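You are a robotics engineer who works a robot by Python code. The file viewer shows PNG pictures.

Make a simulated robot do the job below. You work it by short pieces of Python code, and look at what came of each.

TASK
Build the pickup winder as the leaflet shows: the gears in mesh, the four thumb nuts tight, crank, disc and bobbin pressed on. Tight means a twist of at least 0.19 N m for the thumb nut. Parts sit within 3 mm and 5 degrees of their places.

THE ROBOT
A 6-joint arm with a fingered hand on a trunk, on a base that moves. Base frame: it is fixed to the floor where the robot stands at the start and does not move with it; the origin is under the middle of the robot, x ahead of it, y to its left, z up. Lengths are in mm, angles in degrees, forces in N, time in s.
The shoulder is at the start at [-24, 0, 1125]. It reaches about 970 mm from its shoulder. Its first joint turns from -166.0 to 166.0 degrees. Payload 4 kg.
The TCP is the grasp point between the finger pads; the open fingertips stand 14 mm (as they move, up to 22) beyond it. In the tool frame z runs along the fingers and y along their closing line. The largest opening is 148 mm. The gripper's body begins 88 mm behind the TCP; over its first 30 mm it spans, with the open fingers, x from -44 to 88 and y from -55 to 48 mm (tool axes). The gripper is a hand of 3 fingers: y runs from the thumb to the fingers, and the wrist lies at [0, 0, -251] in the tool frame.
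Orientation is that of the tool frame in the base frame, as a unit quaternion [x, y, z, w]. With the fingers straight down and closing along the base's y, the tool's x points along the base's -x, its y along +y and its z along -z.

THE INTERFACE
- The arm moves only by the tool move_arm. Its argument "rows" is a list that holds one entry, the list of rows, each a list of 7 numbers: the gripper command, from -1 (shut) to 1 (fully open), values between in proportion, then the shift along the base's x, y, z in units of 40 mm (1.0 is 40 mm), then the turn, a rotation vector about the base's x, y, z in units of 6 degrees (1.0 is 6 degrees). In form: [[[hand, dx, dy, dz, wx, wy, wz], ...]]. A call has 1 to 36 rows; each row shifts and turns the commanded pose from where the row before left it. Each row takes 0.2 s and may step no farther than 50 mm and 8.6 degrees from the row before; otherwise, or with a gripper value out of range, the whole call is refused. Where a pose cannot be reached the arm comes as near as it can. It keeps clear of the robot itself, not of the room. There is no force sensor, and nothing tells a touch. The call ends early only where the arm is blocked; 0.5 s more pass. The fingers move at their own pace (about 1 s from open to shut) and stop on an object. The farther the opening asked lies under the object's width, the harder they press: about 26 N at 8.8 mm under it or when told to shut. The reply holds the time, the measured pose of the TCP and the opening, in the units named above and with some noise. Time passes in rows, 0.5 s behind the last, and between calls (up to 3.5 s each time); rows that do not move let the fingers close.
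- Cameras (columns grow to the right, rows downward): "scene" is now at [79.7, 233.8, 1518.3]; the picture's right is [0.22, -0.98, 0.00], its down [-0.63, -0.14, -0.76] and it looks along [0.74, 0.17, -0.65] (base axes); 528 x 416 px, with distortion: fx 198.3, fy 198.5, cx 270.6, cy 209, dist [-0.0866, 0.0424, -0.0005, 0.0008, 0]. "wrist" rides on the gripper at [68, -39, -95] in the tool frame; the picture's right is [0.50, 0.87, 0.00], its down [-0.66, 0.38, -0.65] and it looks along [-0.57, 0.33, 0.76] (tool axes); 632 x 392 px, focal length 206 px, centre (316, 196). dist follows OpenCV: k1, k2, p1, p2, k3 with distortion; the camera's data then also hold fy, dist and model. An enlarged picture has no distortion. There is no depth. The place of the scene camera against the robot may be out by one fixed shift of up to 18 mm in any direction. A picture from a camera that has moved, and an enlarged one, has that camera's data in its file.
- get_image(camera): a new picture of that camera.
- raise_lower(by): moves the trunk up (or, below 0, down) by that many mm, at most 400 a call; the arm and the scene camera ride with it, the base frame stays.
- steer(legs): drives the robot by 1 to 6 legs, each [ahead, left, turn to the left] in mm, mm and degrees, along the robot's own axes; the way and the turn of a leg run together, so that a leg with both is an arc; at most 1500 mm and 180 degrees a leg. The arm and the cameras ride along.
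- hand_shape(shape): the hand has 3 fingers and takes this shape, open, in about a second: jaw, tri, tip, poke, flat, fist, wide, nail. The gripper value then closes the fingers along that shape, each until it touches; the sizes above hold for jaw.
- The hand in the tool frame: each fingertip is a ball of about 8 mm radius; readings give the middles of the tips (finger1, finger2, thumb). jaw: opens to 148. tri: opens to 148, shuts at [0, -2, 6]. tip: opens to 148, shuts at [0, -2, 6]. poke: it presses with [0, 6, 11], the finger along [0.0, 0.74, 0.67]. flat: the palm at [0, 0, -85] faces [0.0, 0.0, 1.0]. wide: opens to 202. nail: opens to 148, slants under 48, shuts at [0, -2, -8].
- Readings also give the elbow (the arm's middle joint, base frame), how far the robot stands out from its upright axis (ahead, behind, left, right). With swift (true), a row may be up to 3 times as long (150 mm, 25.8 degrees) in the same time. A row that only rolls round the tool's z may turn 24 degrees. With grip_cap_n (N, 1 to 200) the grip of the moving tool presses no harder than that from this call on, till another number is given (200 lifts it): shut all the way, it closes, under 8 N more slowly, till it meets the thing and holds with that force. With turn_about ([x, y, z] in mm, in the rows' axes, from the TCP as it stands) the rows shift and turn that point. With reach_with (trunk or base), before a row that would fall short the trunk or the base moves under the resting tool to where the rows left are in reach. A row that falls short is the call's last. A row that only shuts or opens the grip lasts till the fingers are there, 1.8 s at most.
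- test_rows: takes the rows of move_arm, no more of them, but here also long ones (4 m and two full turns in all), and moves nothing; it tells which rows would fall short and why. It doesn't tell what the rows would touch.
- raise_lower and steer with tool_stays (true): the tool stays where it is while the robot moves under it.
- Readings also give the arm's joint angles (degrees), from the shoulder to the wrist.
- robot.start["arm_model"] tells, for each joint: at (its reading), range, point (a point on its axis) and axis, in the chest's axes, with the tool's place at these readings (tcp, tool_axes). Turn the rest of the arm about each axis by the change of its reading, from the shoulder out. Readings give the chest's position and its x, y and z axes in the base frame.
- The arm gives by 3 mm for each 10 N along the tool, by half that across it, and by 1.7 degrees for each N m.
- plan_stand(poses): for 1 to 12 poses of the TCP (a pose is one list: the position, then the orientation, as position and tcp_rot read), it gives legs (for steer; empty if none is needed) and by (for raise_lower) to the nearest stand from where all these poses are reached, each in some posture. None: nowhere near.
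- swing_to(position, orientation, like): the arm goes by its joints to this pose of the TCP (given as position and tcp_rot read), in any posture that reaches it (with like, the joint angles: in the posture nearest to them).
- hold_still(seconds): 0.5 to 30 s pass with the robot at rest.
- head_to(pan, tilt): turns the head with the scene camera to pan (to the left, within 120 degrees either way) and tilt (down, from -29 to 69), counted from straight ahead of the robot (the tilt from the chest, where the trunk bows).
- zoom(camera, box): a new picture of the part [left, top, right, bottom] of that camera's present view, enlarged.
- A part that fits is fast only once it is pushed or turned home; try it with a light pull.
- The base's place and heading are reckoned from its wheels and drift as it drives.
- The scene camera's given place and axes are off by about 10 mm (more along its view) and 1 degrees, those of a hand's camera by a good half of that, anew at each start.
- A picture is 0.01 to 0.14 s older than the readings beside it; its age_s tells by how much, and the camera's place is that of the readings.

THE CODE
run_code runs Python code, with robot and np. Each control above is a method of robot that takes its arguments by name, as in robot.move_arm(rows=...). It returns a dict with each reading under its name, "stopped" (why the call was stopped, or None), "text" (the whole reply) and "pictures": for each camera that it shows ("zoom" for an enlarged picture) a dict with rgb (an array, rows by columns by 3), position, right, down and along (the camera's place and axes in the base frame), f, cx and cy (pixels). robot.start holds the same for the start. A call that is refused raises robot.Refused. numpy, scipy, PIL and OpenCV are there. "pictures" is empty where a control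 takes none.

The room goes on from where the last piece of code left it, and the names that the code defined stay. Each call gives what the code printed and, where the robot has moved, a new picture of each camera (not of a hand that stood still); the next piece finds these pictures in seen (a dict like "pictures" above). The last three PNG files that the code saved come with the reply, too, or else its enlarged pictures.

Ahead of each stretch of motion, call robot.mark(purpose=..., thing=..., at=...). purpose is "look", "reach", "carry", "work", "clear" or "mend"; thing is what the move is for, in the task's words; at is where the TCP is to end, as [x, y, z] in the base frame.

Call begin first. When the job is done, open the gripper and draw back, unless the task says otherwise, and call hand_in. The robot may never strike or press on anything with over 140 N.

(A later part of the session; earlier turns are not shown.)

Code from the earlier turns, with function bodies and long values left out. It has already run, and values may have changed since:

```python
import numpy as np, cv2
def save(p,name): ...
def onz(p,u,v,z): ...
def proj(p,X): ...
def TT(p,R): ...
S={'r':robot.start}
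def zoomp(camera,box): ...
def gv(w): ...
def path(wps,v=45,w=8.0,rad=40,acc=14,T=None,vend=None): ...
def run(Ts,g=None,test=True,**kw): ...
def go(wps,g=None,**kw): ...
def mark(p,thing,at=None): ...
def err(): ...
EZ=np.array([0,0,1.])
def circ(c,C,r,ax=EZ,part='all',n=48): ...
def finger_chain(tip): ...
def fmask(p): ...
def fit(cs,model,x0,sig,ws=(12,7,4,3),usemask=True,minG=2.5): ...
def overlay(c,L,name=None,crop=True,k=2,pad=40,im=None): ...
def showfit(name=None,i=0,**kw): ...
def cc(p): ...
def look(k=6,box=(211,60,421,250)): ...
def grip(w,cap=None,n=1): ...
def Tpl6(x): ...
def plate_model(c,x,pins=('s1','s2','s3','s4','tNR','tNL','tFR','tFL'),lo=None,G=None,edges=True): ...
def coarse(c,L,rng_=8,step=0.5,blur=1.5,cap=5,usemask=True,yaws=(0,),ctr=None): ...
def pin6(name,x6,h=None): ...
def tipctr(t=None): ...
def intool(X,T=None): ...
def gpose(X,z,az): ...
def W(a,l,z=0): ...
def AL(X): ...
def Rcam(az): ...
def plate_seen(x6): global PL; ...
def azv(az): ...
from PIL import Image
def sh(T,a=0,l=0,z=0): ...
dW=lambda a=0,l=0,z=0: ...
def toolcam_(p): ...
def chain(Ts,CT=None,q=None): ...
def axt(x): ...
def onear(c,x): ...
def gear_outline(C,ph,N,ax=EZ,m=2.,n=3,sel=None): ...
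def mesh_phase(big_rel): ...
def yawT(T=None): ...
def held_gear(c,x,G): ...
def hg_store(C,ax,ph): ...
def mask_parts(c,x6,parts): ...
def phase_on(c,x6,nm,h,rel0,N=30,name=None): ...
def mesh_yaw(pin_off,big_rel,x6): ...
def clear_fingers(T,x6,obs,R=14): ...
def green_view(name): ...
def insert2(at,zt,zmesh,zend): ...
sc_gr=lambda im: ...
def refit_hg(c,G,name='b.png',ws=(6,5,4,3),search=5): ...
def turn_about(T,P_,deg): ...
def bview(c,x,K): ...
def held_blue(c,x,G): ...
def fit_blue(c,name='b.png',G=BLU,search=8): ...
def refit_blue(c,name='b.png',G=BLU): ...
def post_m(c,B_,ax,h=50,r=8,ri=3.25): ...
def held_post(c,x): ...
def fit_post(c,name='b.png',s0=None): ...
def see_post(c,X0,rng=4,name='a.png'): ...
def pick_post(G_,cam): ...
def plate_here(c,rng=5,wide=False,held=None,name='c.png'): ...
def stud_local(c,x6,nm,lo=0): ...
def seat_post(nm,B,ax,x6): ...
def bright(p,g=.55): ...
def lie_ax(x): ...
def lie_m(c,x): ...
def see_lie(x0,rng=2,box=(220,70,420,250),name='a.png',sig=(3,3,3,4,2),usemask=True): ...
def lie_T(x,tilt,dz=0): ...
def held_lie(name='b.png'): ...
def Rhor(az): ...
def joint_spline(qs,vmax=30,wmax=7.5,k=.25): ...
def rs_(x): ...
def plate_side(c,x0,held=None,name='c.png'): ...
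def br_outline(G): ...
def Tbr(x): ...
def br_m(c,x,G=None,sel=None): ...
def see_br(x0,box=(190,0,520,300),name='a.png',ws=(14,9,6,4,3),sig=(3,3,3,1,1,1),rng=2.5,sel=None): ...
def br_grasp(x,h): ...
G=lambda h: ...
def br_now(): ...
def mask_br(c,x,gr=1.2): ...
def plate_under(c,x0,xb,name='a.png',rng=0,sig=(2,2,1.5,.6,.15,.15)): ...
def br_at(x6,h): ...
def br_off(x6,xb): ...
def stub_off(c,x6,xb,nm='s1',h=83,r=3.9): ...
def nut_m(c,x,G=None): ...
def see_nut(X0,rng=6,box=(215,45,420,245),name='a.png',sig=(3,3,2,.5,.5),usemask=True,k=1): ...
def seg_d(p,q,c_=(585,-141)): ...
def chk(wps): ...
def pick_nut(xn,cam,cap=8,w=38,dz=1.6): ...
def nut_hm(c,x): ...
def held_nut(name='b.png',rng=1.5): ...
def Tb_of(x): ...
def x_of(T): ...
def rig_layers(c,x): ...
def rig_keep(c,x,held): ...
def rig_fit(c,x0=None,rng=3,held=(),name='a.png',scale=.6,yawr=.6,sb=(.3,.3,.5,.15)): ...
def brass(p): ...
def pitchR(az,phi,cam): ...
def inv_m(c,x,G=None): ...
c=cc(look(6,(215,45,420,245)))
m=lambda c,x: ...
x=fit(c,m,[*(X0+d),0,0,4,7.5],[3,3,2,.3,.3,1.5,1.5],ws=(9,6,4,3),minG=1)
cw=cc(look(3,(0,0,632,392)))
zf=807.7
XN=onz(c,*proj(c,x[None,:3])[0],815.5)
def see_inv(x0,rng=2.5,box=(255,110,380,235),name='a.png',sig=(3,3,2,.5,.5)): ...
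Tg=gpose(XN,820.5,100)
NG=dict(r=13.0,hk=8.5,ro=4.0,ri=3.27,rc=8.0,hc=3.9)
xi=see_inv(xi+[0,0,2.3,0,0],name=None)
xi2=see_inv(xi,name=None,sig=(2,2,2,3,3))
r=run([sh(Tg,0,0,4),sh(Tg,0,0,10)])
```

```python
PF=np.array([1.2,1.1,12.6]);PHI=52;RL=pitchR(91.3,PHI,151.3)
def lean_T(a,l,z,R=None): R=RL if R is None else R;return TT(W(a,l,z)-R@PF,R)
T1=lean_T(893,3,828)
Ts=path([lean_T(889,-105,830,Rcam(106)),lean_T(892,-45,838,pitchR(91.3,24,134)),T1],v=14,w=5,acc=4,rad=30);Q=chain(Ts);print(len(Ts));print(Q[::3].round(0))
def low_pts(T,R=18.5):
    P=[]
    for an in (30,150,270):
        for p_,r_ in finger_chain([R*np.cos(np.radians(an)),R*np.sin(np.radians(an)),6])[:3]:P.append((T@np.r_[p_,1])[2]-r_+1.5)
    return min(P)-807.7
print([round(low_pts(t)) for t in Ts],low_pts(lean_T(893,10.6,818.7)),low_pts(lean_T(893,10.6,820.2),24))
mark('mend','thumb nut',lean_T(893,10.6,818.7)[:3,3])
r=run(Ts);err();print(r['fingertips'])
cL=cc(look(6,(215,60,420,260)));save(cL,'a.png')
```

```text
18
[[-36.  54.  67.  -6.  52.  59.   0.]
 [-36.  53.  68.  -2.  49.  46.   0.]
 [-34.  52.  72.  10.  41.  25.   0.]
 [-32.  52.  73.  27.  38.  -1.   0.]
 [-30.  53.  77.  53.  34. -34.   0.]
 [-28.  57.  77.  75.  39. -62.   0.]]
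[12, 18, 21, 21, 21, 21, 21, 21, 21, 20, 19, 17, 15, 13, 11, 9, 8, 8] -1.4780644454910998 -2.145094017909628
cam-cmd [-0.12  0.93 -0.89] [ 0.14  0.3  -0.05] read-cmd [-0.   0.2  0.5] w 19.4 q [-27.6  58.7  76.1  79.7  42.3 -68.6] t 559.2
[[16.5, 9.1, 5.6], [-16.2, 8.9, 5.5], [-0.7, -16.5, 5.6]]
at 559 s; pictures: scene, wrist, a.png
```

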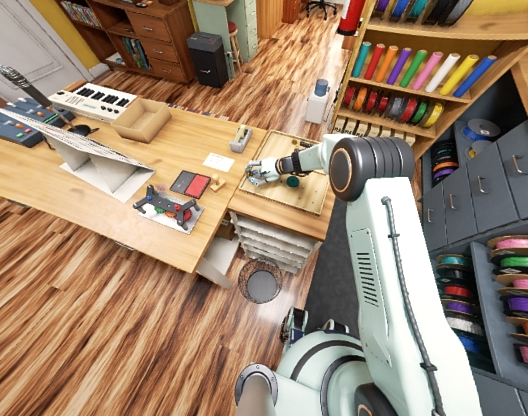

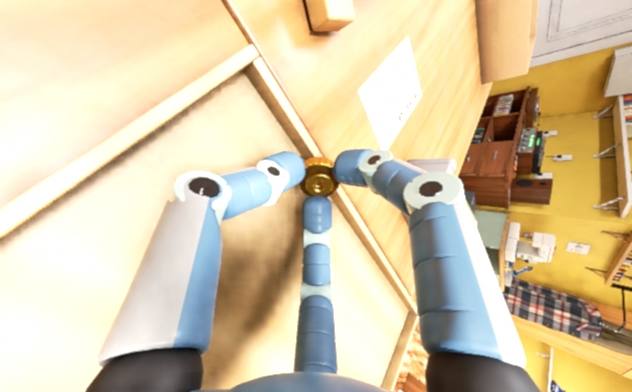

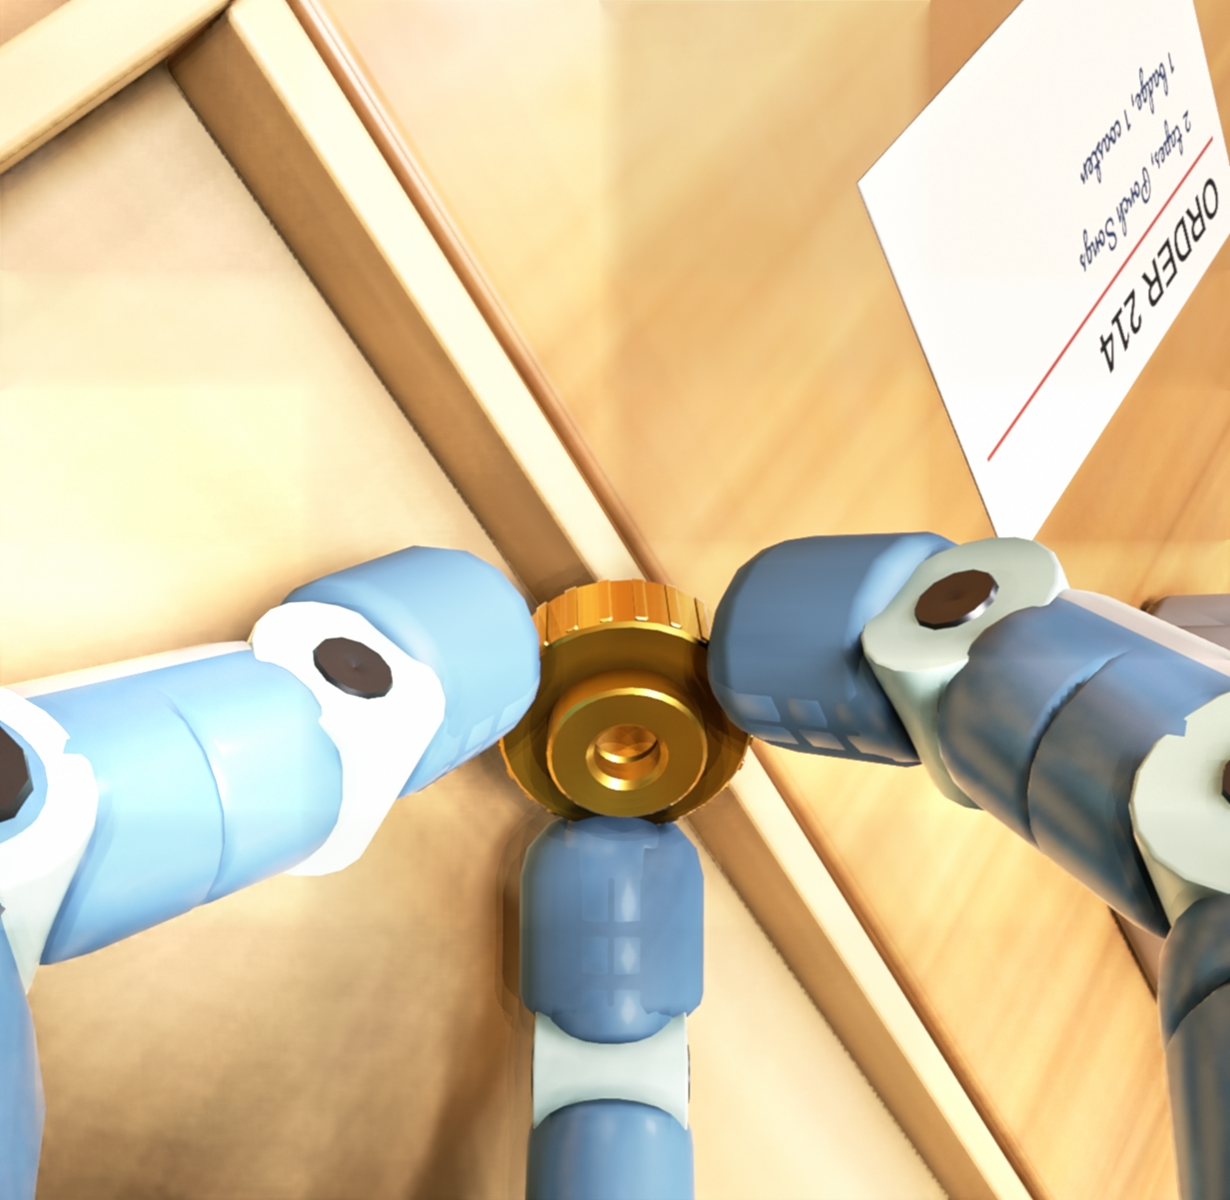

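```python
print([AL(onz(cL,*uv,807.7)).round(1) for uv in ((170,68),(440,470),(850,1055))])
print([AL(onz(cL,*uv,821.3)).round(1) for uv in ((228,12),(580,560),(900,1050))])
def tool_inv(c,x0,name='b.png'):
    ct=toolcam_(c);ct['fm']=fmask(ct) if False else np.zeros(ct['rgb'].shape[:2],np.uint8)
    def m(c,x):
        ax=axt(x);C=np.array(x[:3]);Cc=C+ax*NG['hc']
        return [circ(c,C,NG['r']-.55,ax,(-35,35),24),circ(c,C-ax*NG['hk'],NG['r']-.2,ax,(-33,33),24),circ(c,Cc,NG['ro'],ax,'all',28),circ(c,Cc,NG['rc'],ax,'all',36),circ(c,C-ax*.15,NG['r']-.25,ax,(100,140),12),circ(c,C-ax*.15,NG['r']-.25,ax,(220,260),12)]
    x=fit(ct,m,x0,[1,1,1,4,4],ws=(8,6,4,3),usemask=False,minG=1);print('inv in tool',x.round(2),S['q']);showfit(name,k=2,pad=60);return x
xt=tool_inv(cL,[1.2,1.1,4.1,0,0])
```

```text
[array([825.3,  12.5, 807.7]), array([869.3,  12. , 807.7]), array([985.2,  13.7, 807.7])]
[array([824.9,  11.7, 821.3]), array([882.6,  11.9, 821.3]), array([976.9,  12.9, 821.3])]
inv in tool [1.05 1.39 5.19 1.49 1.72] n=100 in=0.73 med=0.44
at 559 s; pictures: b.png
```

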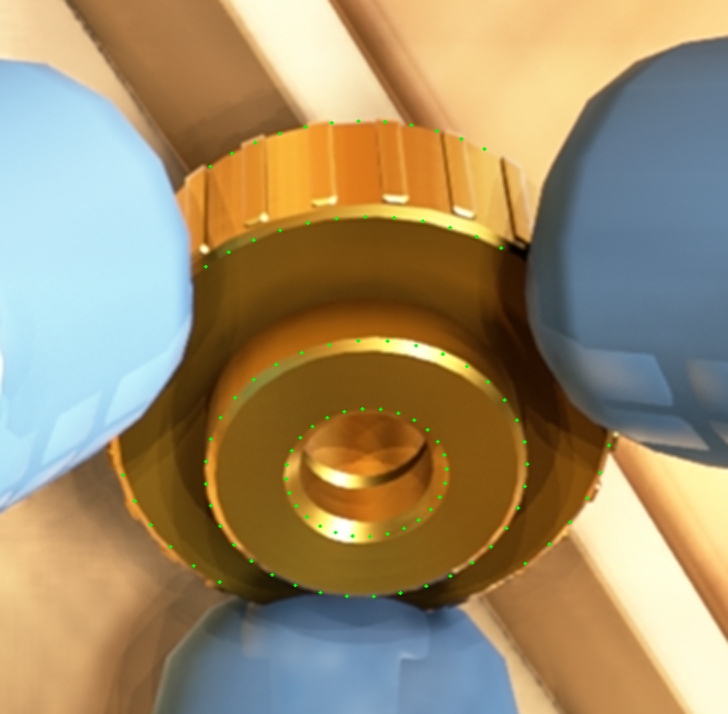

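```python
PF=np.array([.9,1.1,13.7]);T2=lean_T(893,9.3,818.6)
r=go([T2],v=4,acc=2.5);err()
r=run([T2,sh(T2,0,0,.8),sh(T2,0,0,1.6)],[gv(23),gv(29),gv(35)]);print(r['fingertips'])
c1=cc(look(6,(235,90,400,250)));save(c1,'a.png')
Tb=sh(T2,0,-20,20);r=go([Tb],v=8,acc=3)
c2=cc(look(6,(235,70,400,230)));save(c2,'b.png')
```

```text
cam-cmd [-0.14  0.2  -0.45] [ 0.29  0.3  -0.09] read-cmd [-0.8  0.5  0.8] w 19.4 q [-28.   60.   74.9  80.   42.  -68.6] t 560.2
[[22.0, 13.7, 6.0], [-22.0, 13.3, 6.1], [0.3, -26.5, 5.2]]
at 563 s; pictures: scene, wrist, a.png, b.png
```

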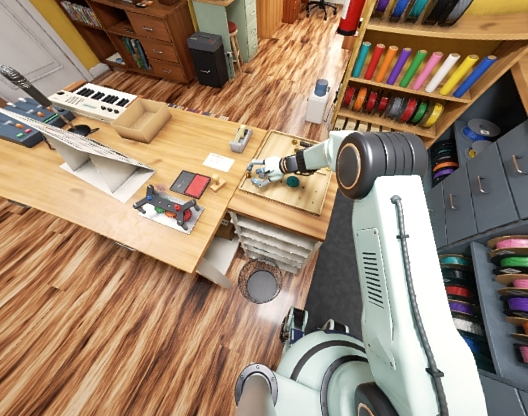

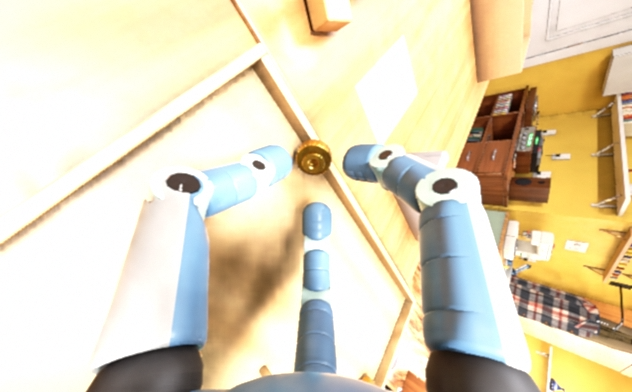

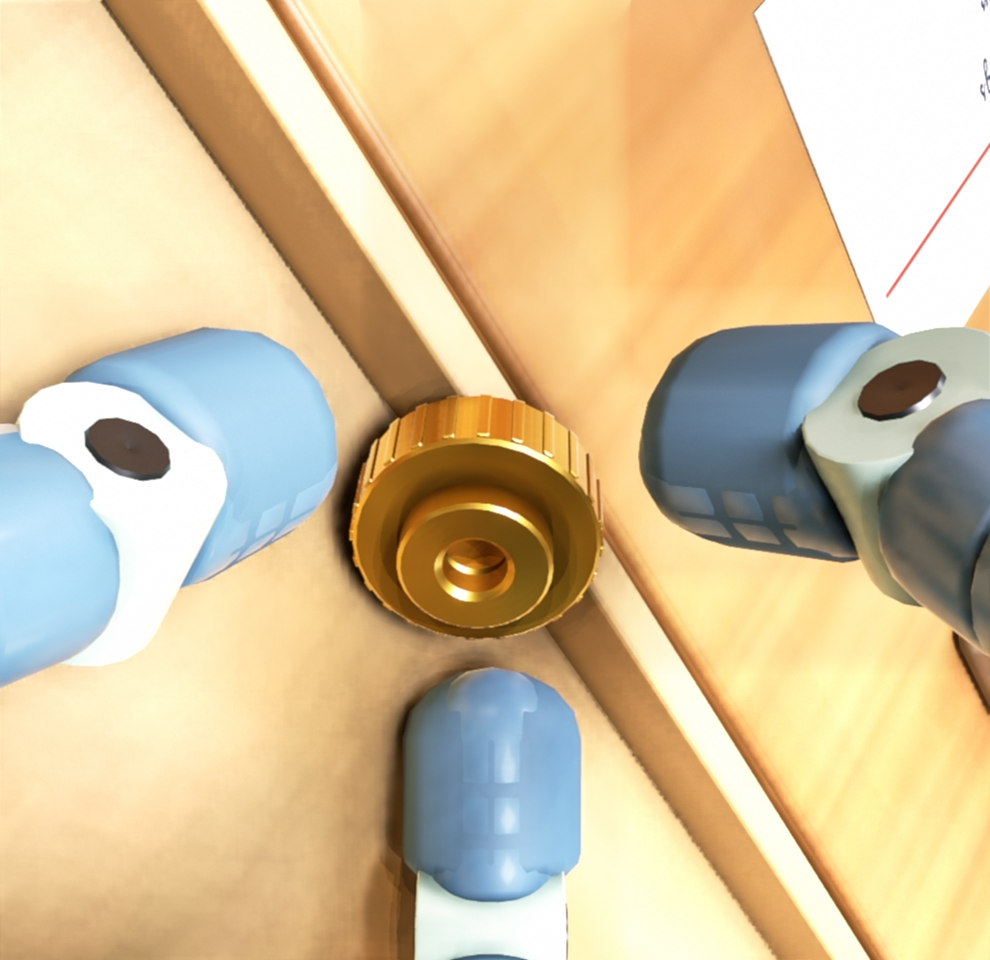

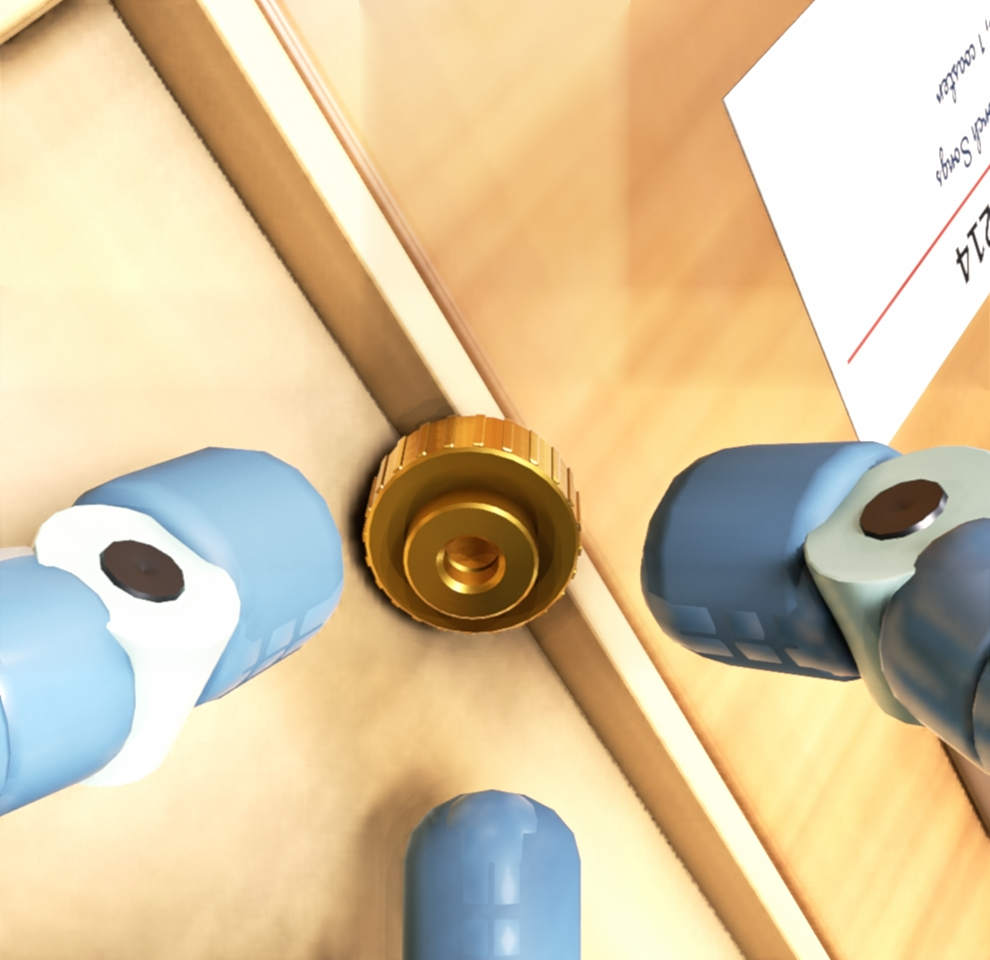

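```python
def lean_ax(x): return -pitchR(x[4],x[3],150)[:,2]
def lean_m(c,x):
    ax=lean_ax(x);C=np.array(x[:3]);Cc=C+ax*NG['hc']
    return [circ(c,C-ax*.15,NG['r']-.25,ax,(100,150),20),circ(c,C-ax*.15,NG['r']-.25,ax,(210,260),20),circ(c,C,NG['r']-.55,ax,(-80,80),36),circ(c,C-ax*NG['hk'],NG['r']-.2,ax,(-65,65),30),circ(c,Cc,NG['ro'],ax,'all',28),circ(c,Cc,NG['rc'],ax,'all',36)]
def see_lean(c,x0,name='a.png',rng=3):
    best=None
    for dp in (-6,-3,0,3):
        xx=np.array(x0,float)+[0,0,0,dp,0];s,d,_=coarse(c,lean_m(c,xx),rng,.25,blur=1.5)
        if best is None or s>best[0]:best=(s,xx+np.r_[d,0,0])
    x=fit(c,lean_m,best[1],[2,2,2,5,3],ws=(8,6,4,3),minG=1);ax=lean_ax(x);Pf=x[:3]-ax*NG['hk'];eu=EZ-ax*ax[2];eu/=np.linalg.norm(eu)
    print('leaning',x[3:].round(1),S['q'],'foot',AL(Pf-13*eu).round(1),'top',AL(Pf+13*eu).round(1));showfit(name,k=2,pad=60);return x,Pf-13*eu,Pf+13*eu
C0=(T2@[.9,1.1,5.2,1])[:3];xl,FOOT,TOP=see_lean(c2,[*(C0-EZ*.7),50,91.3])
def tipT(X,Rr=40): return TT(np.array(X)-Rcam(151.3)@np.array([Rr*.866,Rr*.5,6]),Rcam(151.3))
el=azv(91.3);Tp=tipT(TOP+el*11+EZ*14)
Ts=path([TT(S['cmd'][:3,3]+EZ*18+el*3,pitchR(91.3,35,151.3)),Tp],v=14,w=6,acc=5,rad=10);Q=chain(Ts);print(len(Ts),Q[-1].round(0),[round(low_pts(t,40)) for t in Ts])
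mark('mend','thumb nut',Tp[:3,3])
r=run(Ts,list(np.interp(np.arange(len(Ts)),[1,5],[gv(35),gv(64)])));err();print(r['fingertips'])
c3=cc(look(6,(270,90,430,230)));xl,FOOT,TOP=see_lean(c3,xl,'b.png')
```

```text
leaning [52.  91.5] n=117 in=0.73 med=0.58 foot [892.8   0.9 807.3] top [892.3  16.9 827.8]
11 [-42.  70.  33.  -6.  71.  14.   0.] [13, 19, 25, 28, 29, 29, 28, 28, 27, 26, 26]
cam-cmd [-2.73 -0.15 -0.54] [0.12 0.24 0.03] read-cmd [-1.1  0.9  0.8] w 62.9 q [-42.2  69.8  32.8  -5.5  71.5  13.5] t 565.3
[[34.2, 19.6, 6.5], [-35.3, 19.4, 6.3], [0.4, -39.5, 6.0]]
leaning [53.9 90.4] n=109 in=0.64 med=0.54 foot [892.8   3.5 809.5] top [892.7  18.9 830.6]
at 565 s; pictures: scene, wrist, a.png, b.png
```

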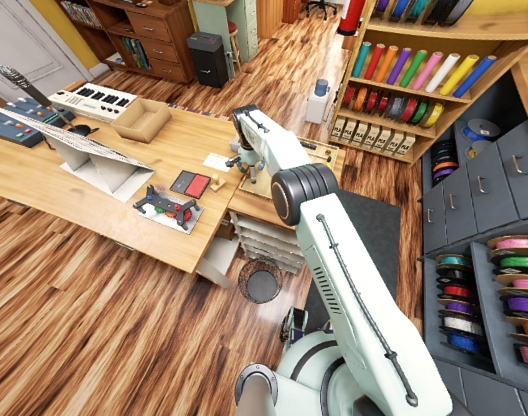

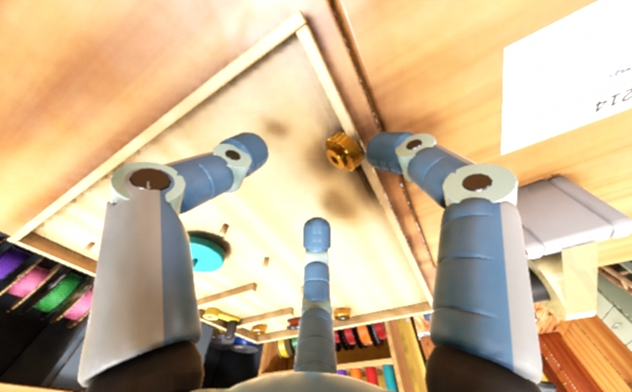

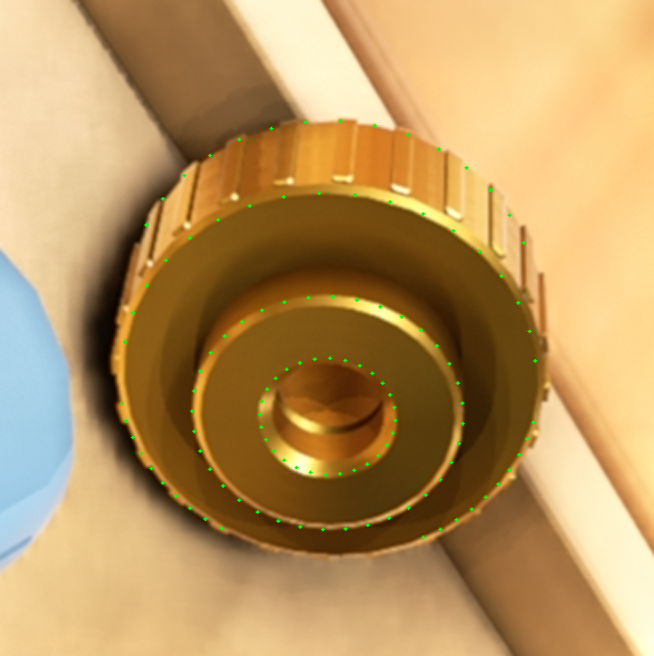

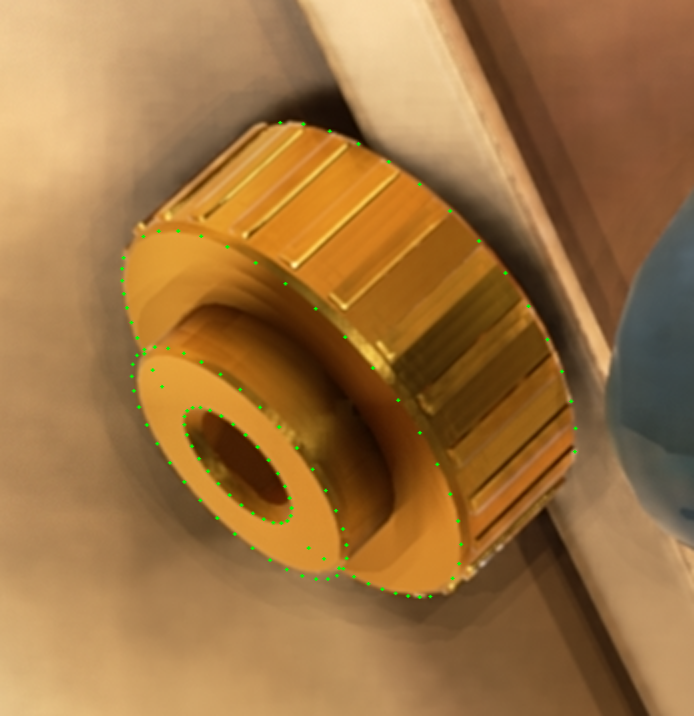

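```python
F_=FOOT.copy();F_[2]=808.3;F_+=dW(.6,0);pts=[F_+el*26+EZ*19.5]
for th in (54,62,70,78,86):pts.append(F_+el*(26*np.cos(np.radians(th))+6.3)+EZ*(26*np.sin(np.radians(th))-1.5))
for th in (74,81,88,95,102,108):pts.append(F_+el*(-8.5+27.4*np.cos(np.radians(th))+6.3)+EZ*(27.4*np.sin(np.radians(th))-1.2))
Ts=path([tipT(pts[0],39.5)],v=6,acc=3,vend=2)+[tipT(p_,39.5) for p_ in pts[1:]]
mark('mend','thumb nut',Ts[-1][:3,3]);r=run(Ts);err()
c4=cc(look(6,(235,80,420,240)));save(c4,'a.png')
```

```text
cam-cmd [-1.9   0.93 -0.17] [0.12 0.38 0.02] read-cmd [-1.5 -0.3  1. ] w 62.9 q [-40.   63.4  47.4  -5.5  63.1  11.9] t 568.4
at 568 s; pictures: scene, wrist, a.png
```

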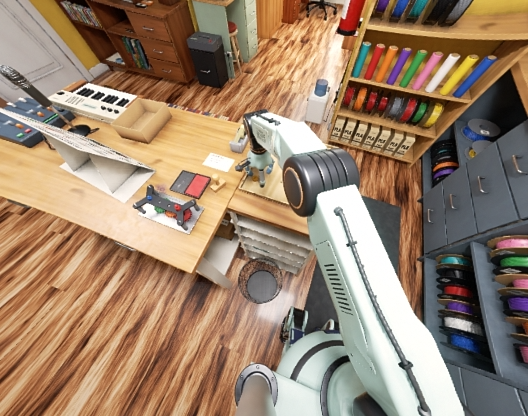

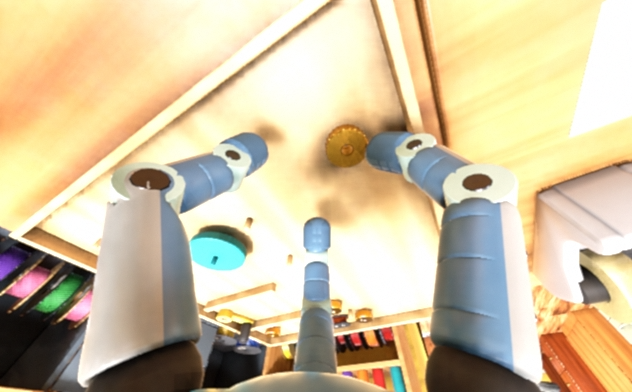

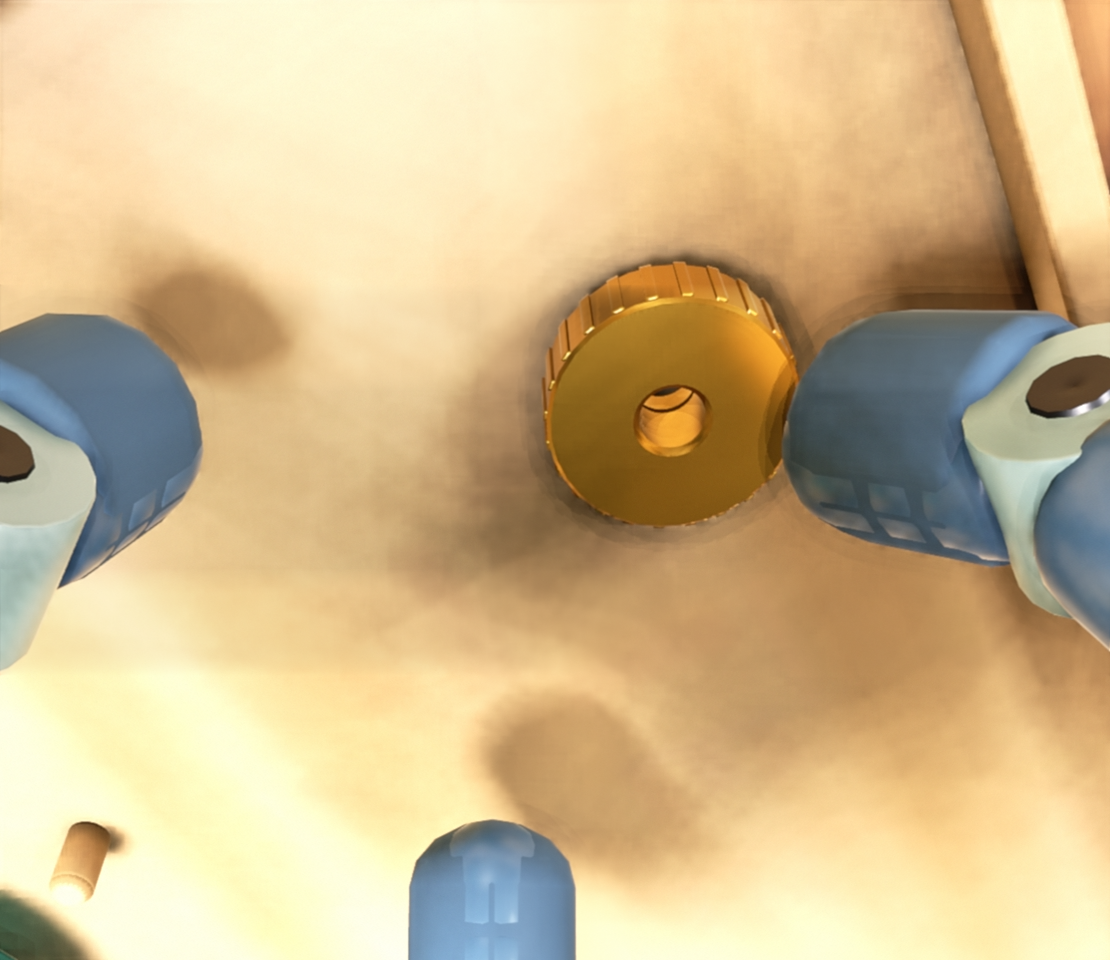

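```python
X0=onz(c4,672,421,821.3);xn,c=see_nut(X0,2,box=(280,100,420,210),sig=(3,3,2,4,4),k=2)
assert np.abs(xn[3:]).max()<4
def pick_nut(xn,cam,cap=5,w=36,dz=1.9,via=22):
    Tg=gpose(xn[:3],xn[2]+dz,cam);mark('reach','thumb nut',Tg[:3,3])
    r=go([sh(Tg,0,0,via),Tg],g=gv(w),v=18,acc=7,rad=8,w=8.3)
    x,c=see_nut(np.r_[xn[:3],0,0],2.5,box=(255,110,380,235),name=None);o=intool(x[:3])-[.3,.8,dz]
    if np.abs(o).max()>1.3:
        Tg=gpose(x[:3],x[2]+dz,cam);r=run([Tg]);x,c=see_nut(np.r_[x[:3],0,0],2,box=(255,110,380,235),name=None)
    S['nutT']=np.r_[intool(x[:3]),0,0]
    assert np.linalg.norm(S['nutT'][:3]-[.3,.8,dz])<2.2
    r=grip(None,cap);mark('carry','thumb nut')
    r=run([sh(Tg,0,0,3),sh(Tg,0,0,9),sh(Tg,0,0,17),sh(Tg,0,0,24)]);return held_nut()
xh=pick_nut(xn,211,via=19)
```

```text
nut top [890.55 -23.14 820.81] [-1.5  0.5] n=96 in=0.81 med=0.32 in tool [22.14  8.79 18.35]
nut top [889.1  -23.11 821.23] [-0.4 -0.3] n=95 in=0.79 med=0.40 in tool [1.75 0.86 1.48]
nut top [889.5  -23.38 822.27] [-0.4 -0.3] n=93 in=0.81 med=0.33 in tool [-0.09  0.52  0.86]
w 19.6 [[16.3, 8.4, 5.9], [-16.3, 9.6, 5.7], [0.5, -18.9, 6.4]] t 572.7
held nut in tool [0.52 0.77 0.98] tilt [ 1.  -0.4] n=76 in=0.83 med=0.28 [0.08 0.15 0.23 0.49 0.37] tips [0.4 0.2 6.1] 19.1
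at 574 s; pictures: scene, wrist, a.png, b.png
```

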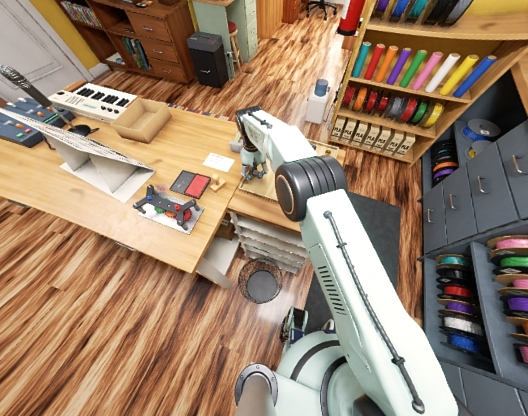

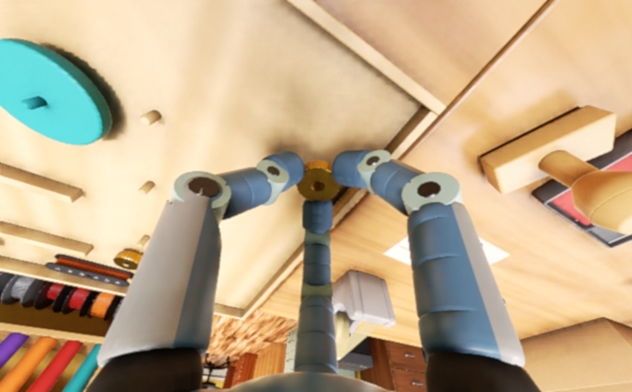

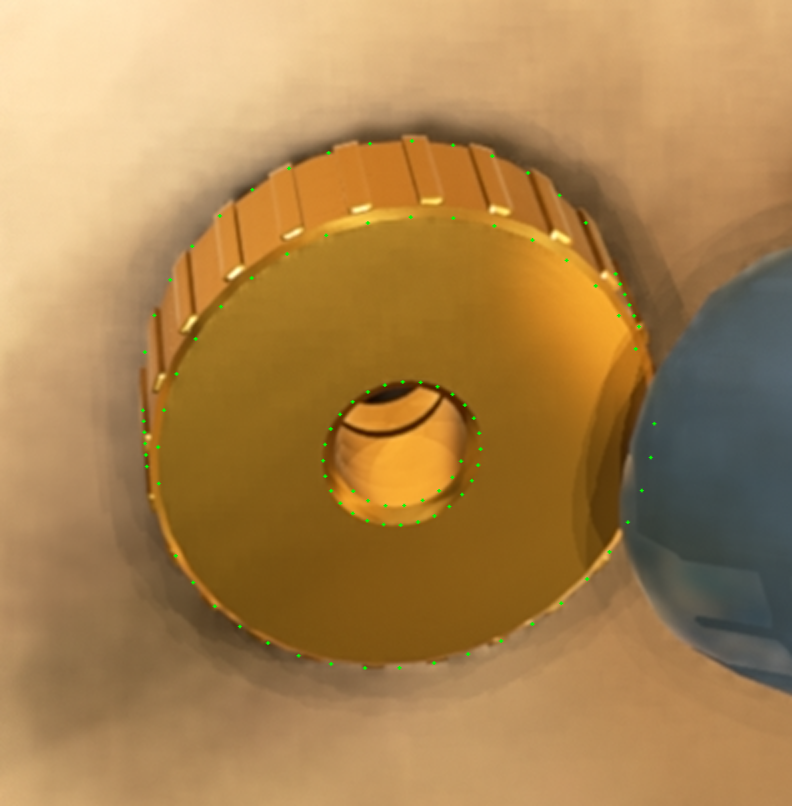

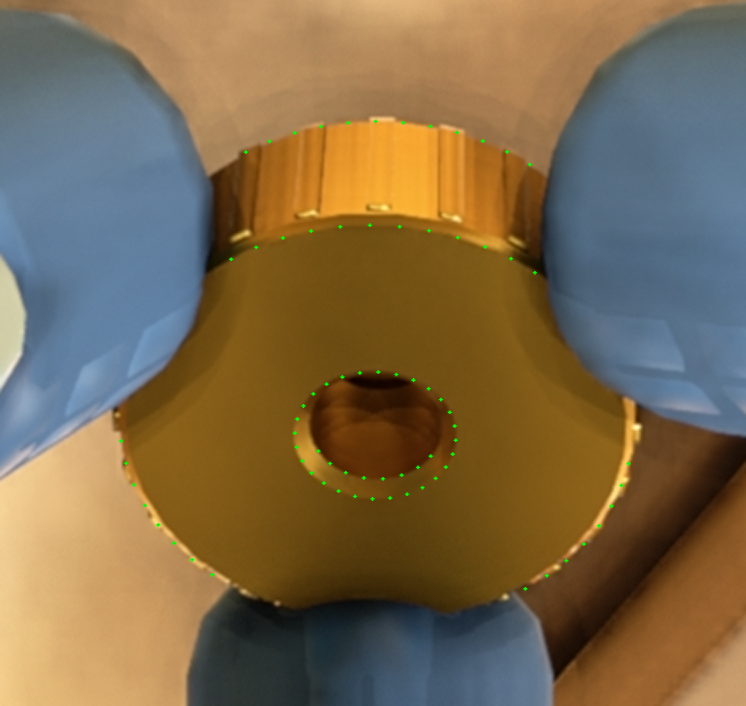

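```python
mark('carry','thumb nut',W(673,124,900))
r=go([gpose(W(872,-14),900,211),gpose(W(845,-8),916,211)],v=12,acc=2.5,rad=20);t0=S['nutT'].copy();xh=held_nut(None)
assert np.linalg.norm(S['nutT']-t0)<1.5 and tipctr()[1]>16
r=go([gpose(W(755,45),920,211),gpose(W(673,124),916,211)],v=14,acc=2.5,rad=40);err();xh=held_nut('b.png')
c=cc(look(5,(100,0,540,290)));x6=rig_fit(c,rng=10,held=[(xh[:3],xh[:3]-EZ*12,14.5)])
```

```text
held nut in tool [0.25 1.   1.22] tilt [-1.3 -0.4] n=76 in=0.79 med=0.42 [0.1  0.16 0.26 0.63 0.39] tips [0.3 1.8 5.9] 18.4
cam-cmd [-0.83 -1.31 -0.48] [-0.2   0.22  0.08] read-cmd [-0.2 -1.   0.2] w 20.0 q [-63.9  60.3  45.9  -7.3  70.5 -23.8] t 581.0
held nut in tool [0.63 0.86 0.64] tilt [-0.3 -0.7] n=76 in=0.82 med=0.33 [0.08 0.15 0.22 0.51 0.4 ] tips [0.3 1.8 5.9] 18.4
rig [631.08 223.4  814.14] [33.56 -0.07 -0.08  0.98  0.22 51.49 -0.2 ] n=195 in=0.86 med=0.27 [72, 77, 48]
at 581 s; pictures: scene, wrist, b.png, a.png
```

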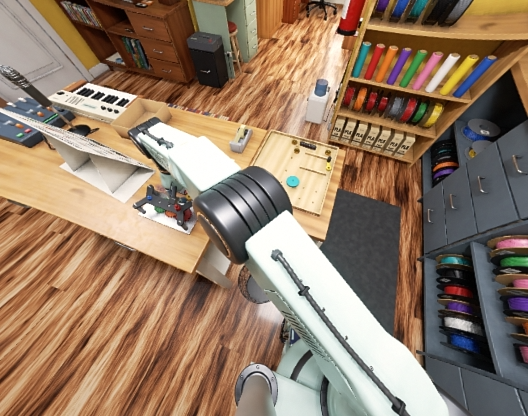

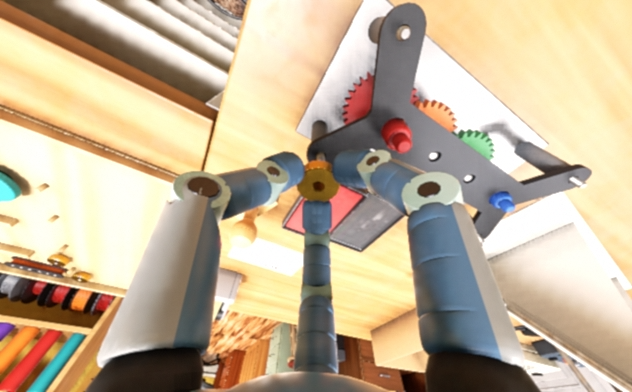

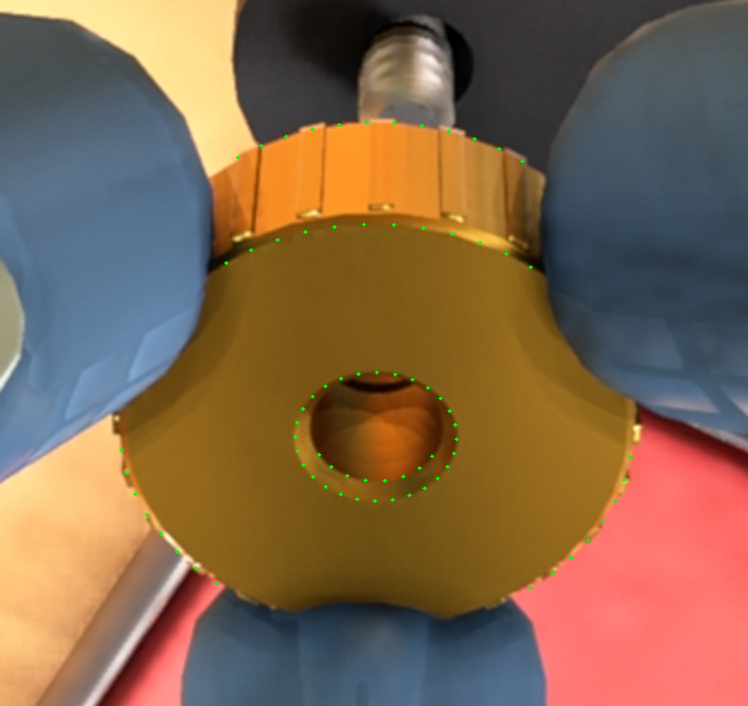

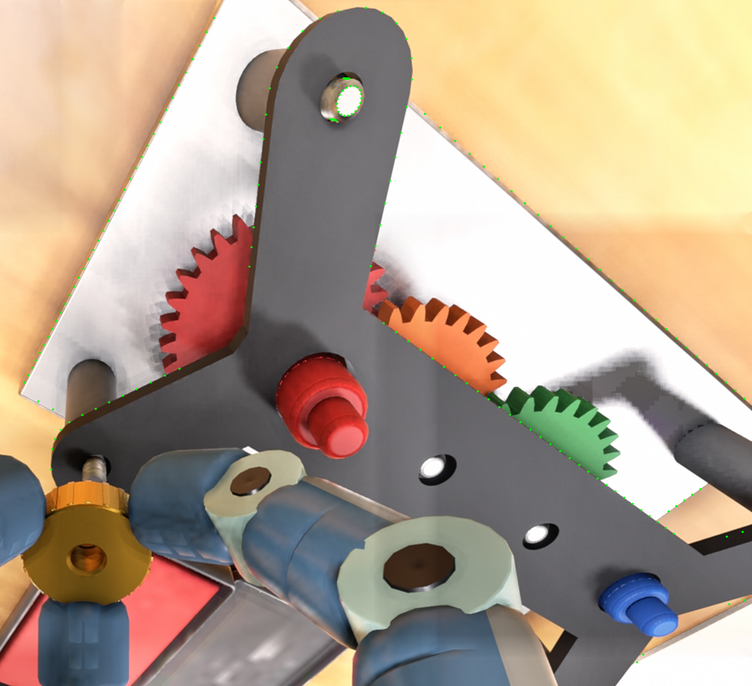

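```python
plate_seen(x6[:6]);BRP=np.array([.7,.1,51.3,-.15]);HN=12.8
def nut_at(nm,x6,h,cam=None):
    R=S['cmd'][:3,:3] if cam is None else Rcam(cam);return TT(pin6(nm,x6,h+HN)-R@S['nutT'][:3],R)
def nut_off(nm,x6,xh): o=(np.linalg.inv(Tpl6(x6))@np.r_[xh[:3],1])[:3]-(np.linalg.inv(Tpl6(x6))@np.r_[pin6(nm,x6,0),1])[:3];print('nut vs stud',o[:2].round(2),'bottom at',round(o[2]-HN,2));return o
def show_stud(c,nm,x6,name='b.png'):
    overlay(c,plate_model(c,x6,pins=(nm,),lo={nm:54},edges=False),name,k=3,pad=70)
show_stud(c,'tFR',x6,'c.png')
r=go([nut_at('tFR',x6,76),nut_at('tFR',x6,67.5)],v=8,acc=3,rad=5);err();xh=held_nut(None)
c=cc(look(5,(150,0,560,290)));x6=rig_fit(c,x6,rng=2,held=[(xh[:3],xh[:3]-EZ*12,14.5)]);o=nut_off('tFR',x6,xh)
```

```text
cam-cmd [ 0.12 -1.06 -1.06] [-0.26  0.34 -0.03] read-cmd [-0.2  0.1  0.4] w 20.0 q [-63.6  62.9  44.2  -7.3  69.7 -24. ] t 582.1
held nut in tool [0.95 0.68 0.15] tilt [ 0.3 -0.3] n=76 in=0.79 med=0.31 [0.12 0.23 0.33 0.45 0.47] tips [0.3 1.8 5.9] 18.4
rig [630.57 221.35 814.03] [33.58 -0.04 -0.11  0.92  0.29 51.69 -0.21] n=179 in=0.89 med=0.25 [69, 70, 48]
nut vs stud [ 0.02 -0.31] bottom at 68.12
at 582 s; pictures: scene, wrist, c.png, a.png
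```

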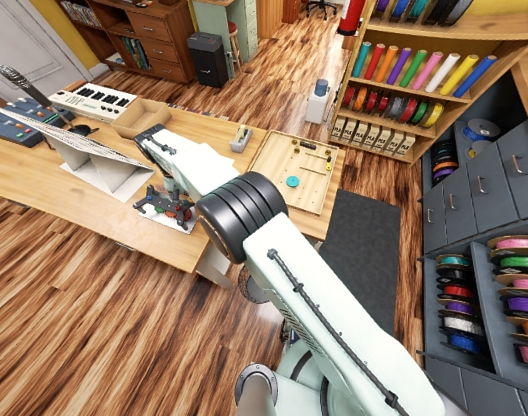

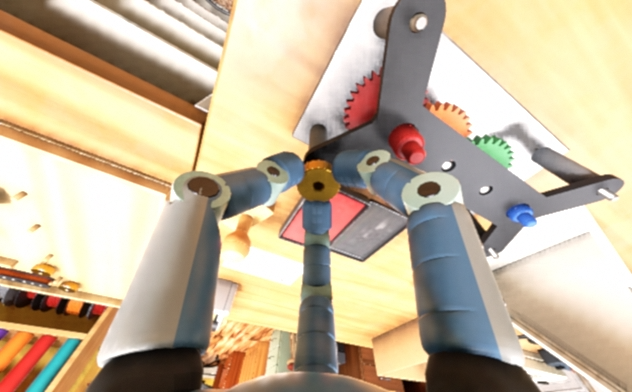

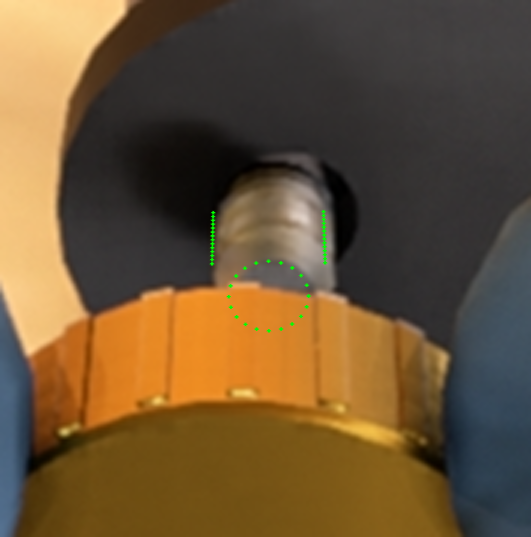

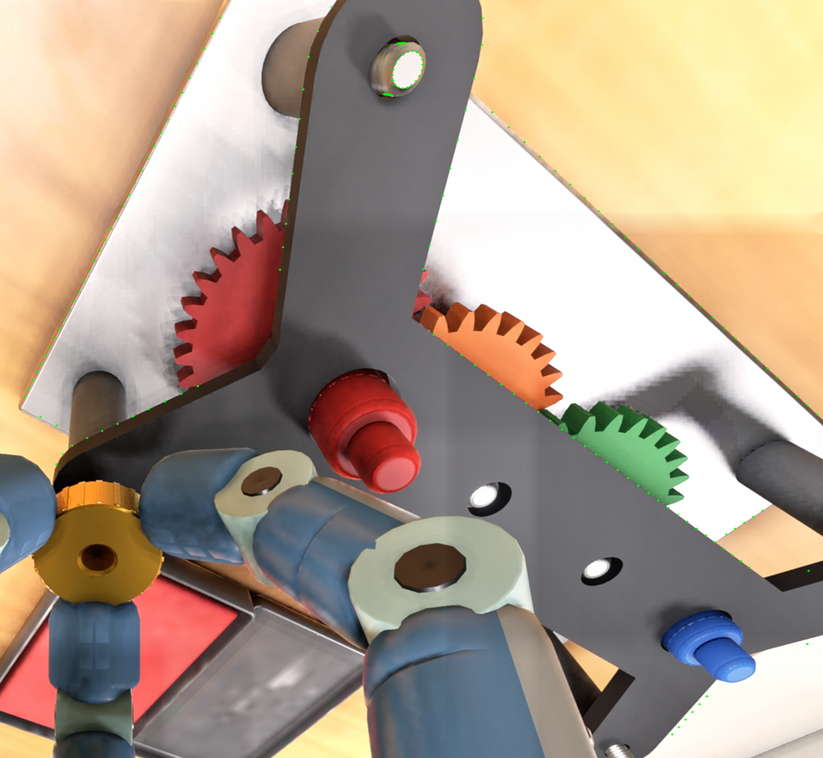

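```python
def st(nm='tFR',name='a.png',rng=1.5):
    global x6
    xh=held_nut('b.png');c=cc(look(5,(150,0,560,290)));x6=rig_fit(c,x6,rng=rng,held=[(xh[:3],xh[:3]-EZ*12,14.5)],name=name);return nut_off(nm,x6,xh)
dx=c['right']*.35;x6c=x6.copy();x6c[:3]+=dx;S['nutT'][:3]=[.7,.8,.6]
Ta=nut_at('tFR',x6c,66.3);Ts=[Ta]+path([nut_at('tFR',x6c,61)],v=2,acc=2,T=Ta);r=run(Ts);err();o=st(name=None)
```

```text
cam-cmd [ 0.18 -0.14 -1.  ] [-0.37  0.28  0.1 ] read-cmd [-1.  -0.5 -0.7] w 20.0 q [-63.6  63.6  43.9  -7.4  69.3 -24. ] t 583.3
held nut in tool [0.98 0.55 0.28] tilt [ 0.1 -0.3] n=75 in=0.83 med=0.24 [0.09 0.18 0.26 0.43 0.43] tips [0.1 1.2 5.9] 17.8
rig [630.41 221.69 813.44] [33.6   0.22 -0.21  0.53  0.04 52.68 -0.24] n=175 in=0.85 med=0.44 [67, 67, 48]
nut vs stud [-0.19  0.03] bottom at 62.27
at 583 s; pictures: scene, wrist, b.png
```

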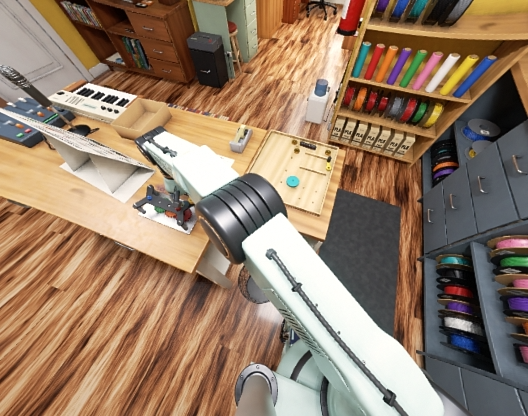

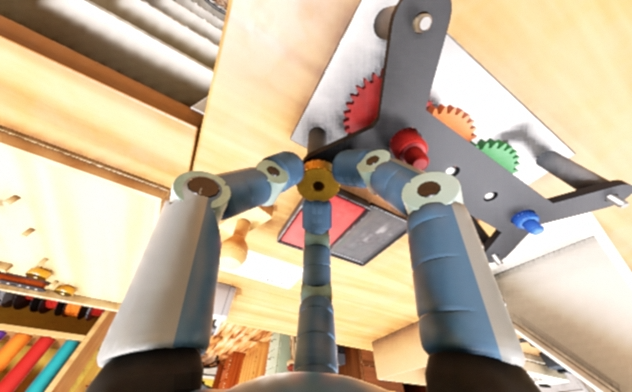

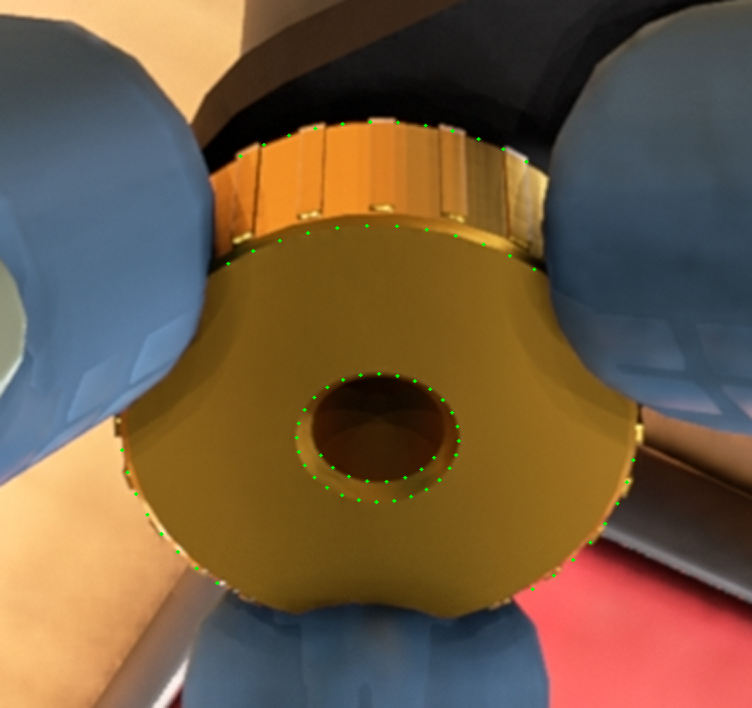

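```python
r=run([sh(S['cmd'],0,0,-1.3),sh(S['cmd'],0,0,-2.5)]);err();o=st(name=None)
z=zoomp('scene',[150,170,215,222]);Image.fromarray(np.asarray(z['rgb']).astype(np.uint8)).resize((1056,832),Image.LANCZOS).save('a.png')
```

```text
cam-cmd [-0.58 -1.17 -0.94] [-0.33  0.27  0.09] read-cmd [-1.2 -1.1  0.4] w 20.0 q [-63.5  63.5  44.3  -7.4  68.9 -23.9] t 583.8
held nut in tool [ 1.1   0.48 -0.08] tilt [-0.  0.] n=76 in=0.75 med=0.29 [0.13 0.26 0.37 0.57 0.51] tips [0.1 1.2 5.9] 17.8
rig [630.54 222.   812.18] [33.63  0.15 -0.23  0.51  0.02 52.64 -0.27] n=175 in=0.83 med=0.39 [66, 68, 48]
nut vs stud [-0.48 -0.45] bottom at 61.26
at 584 s; pictures: scene, wrist, b.png, a.png
```

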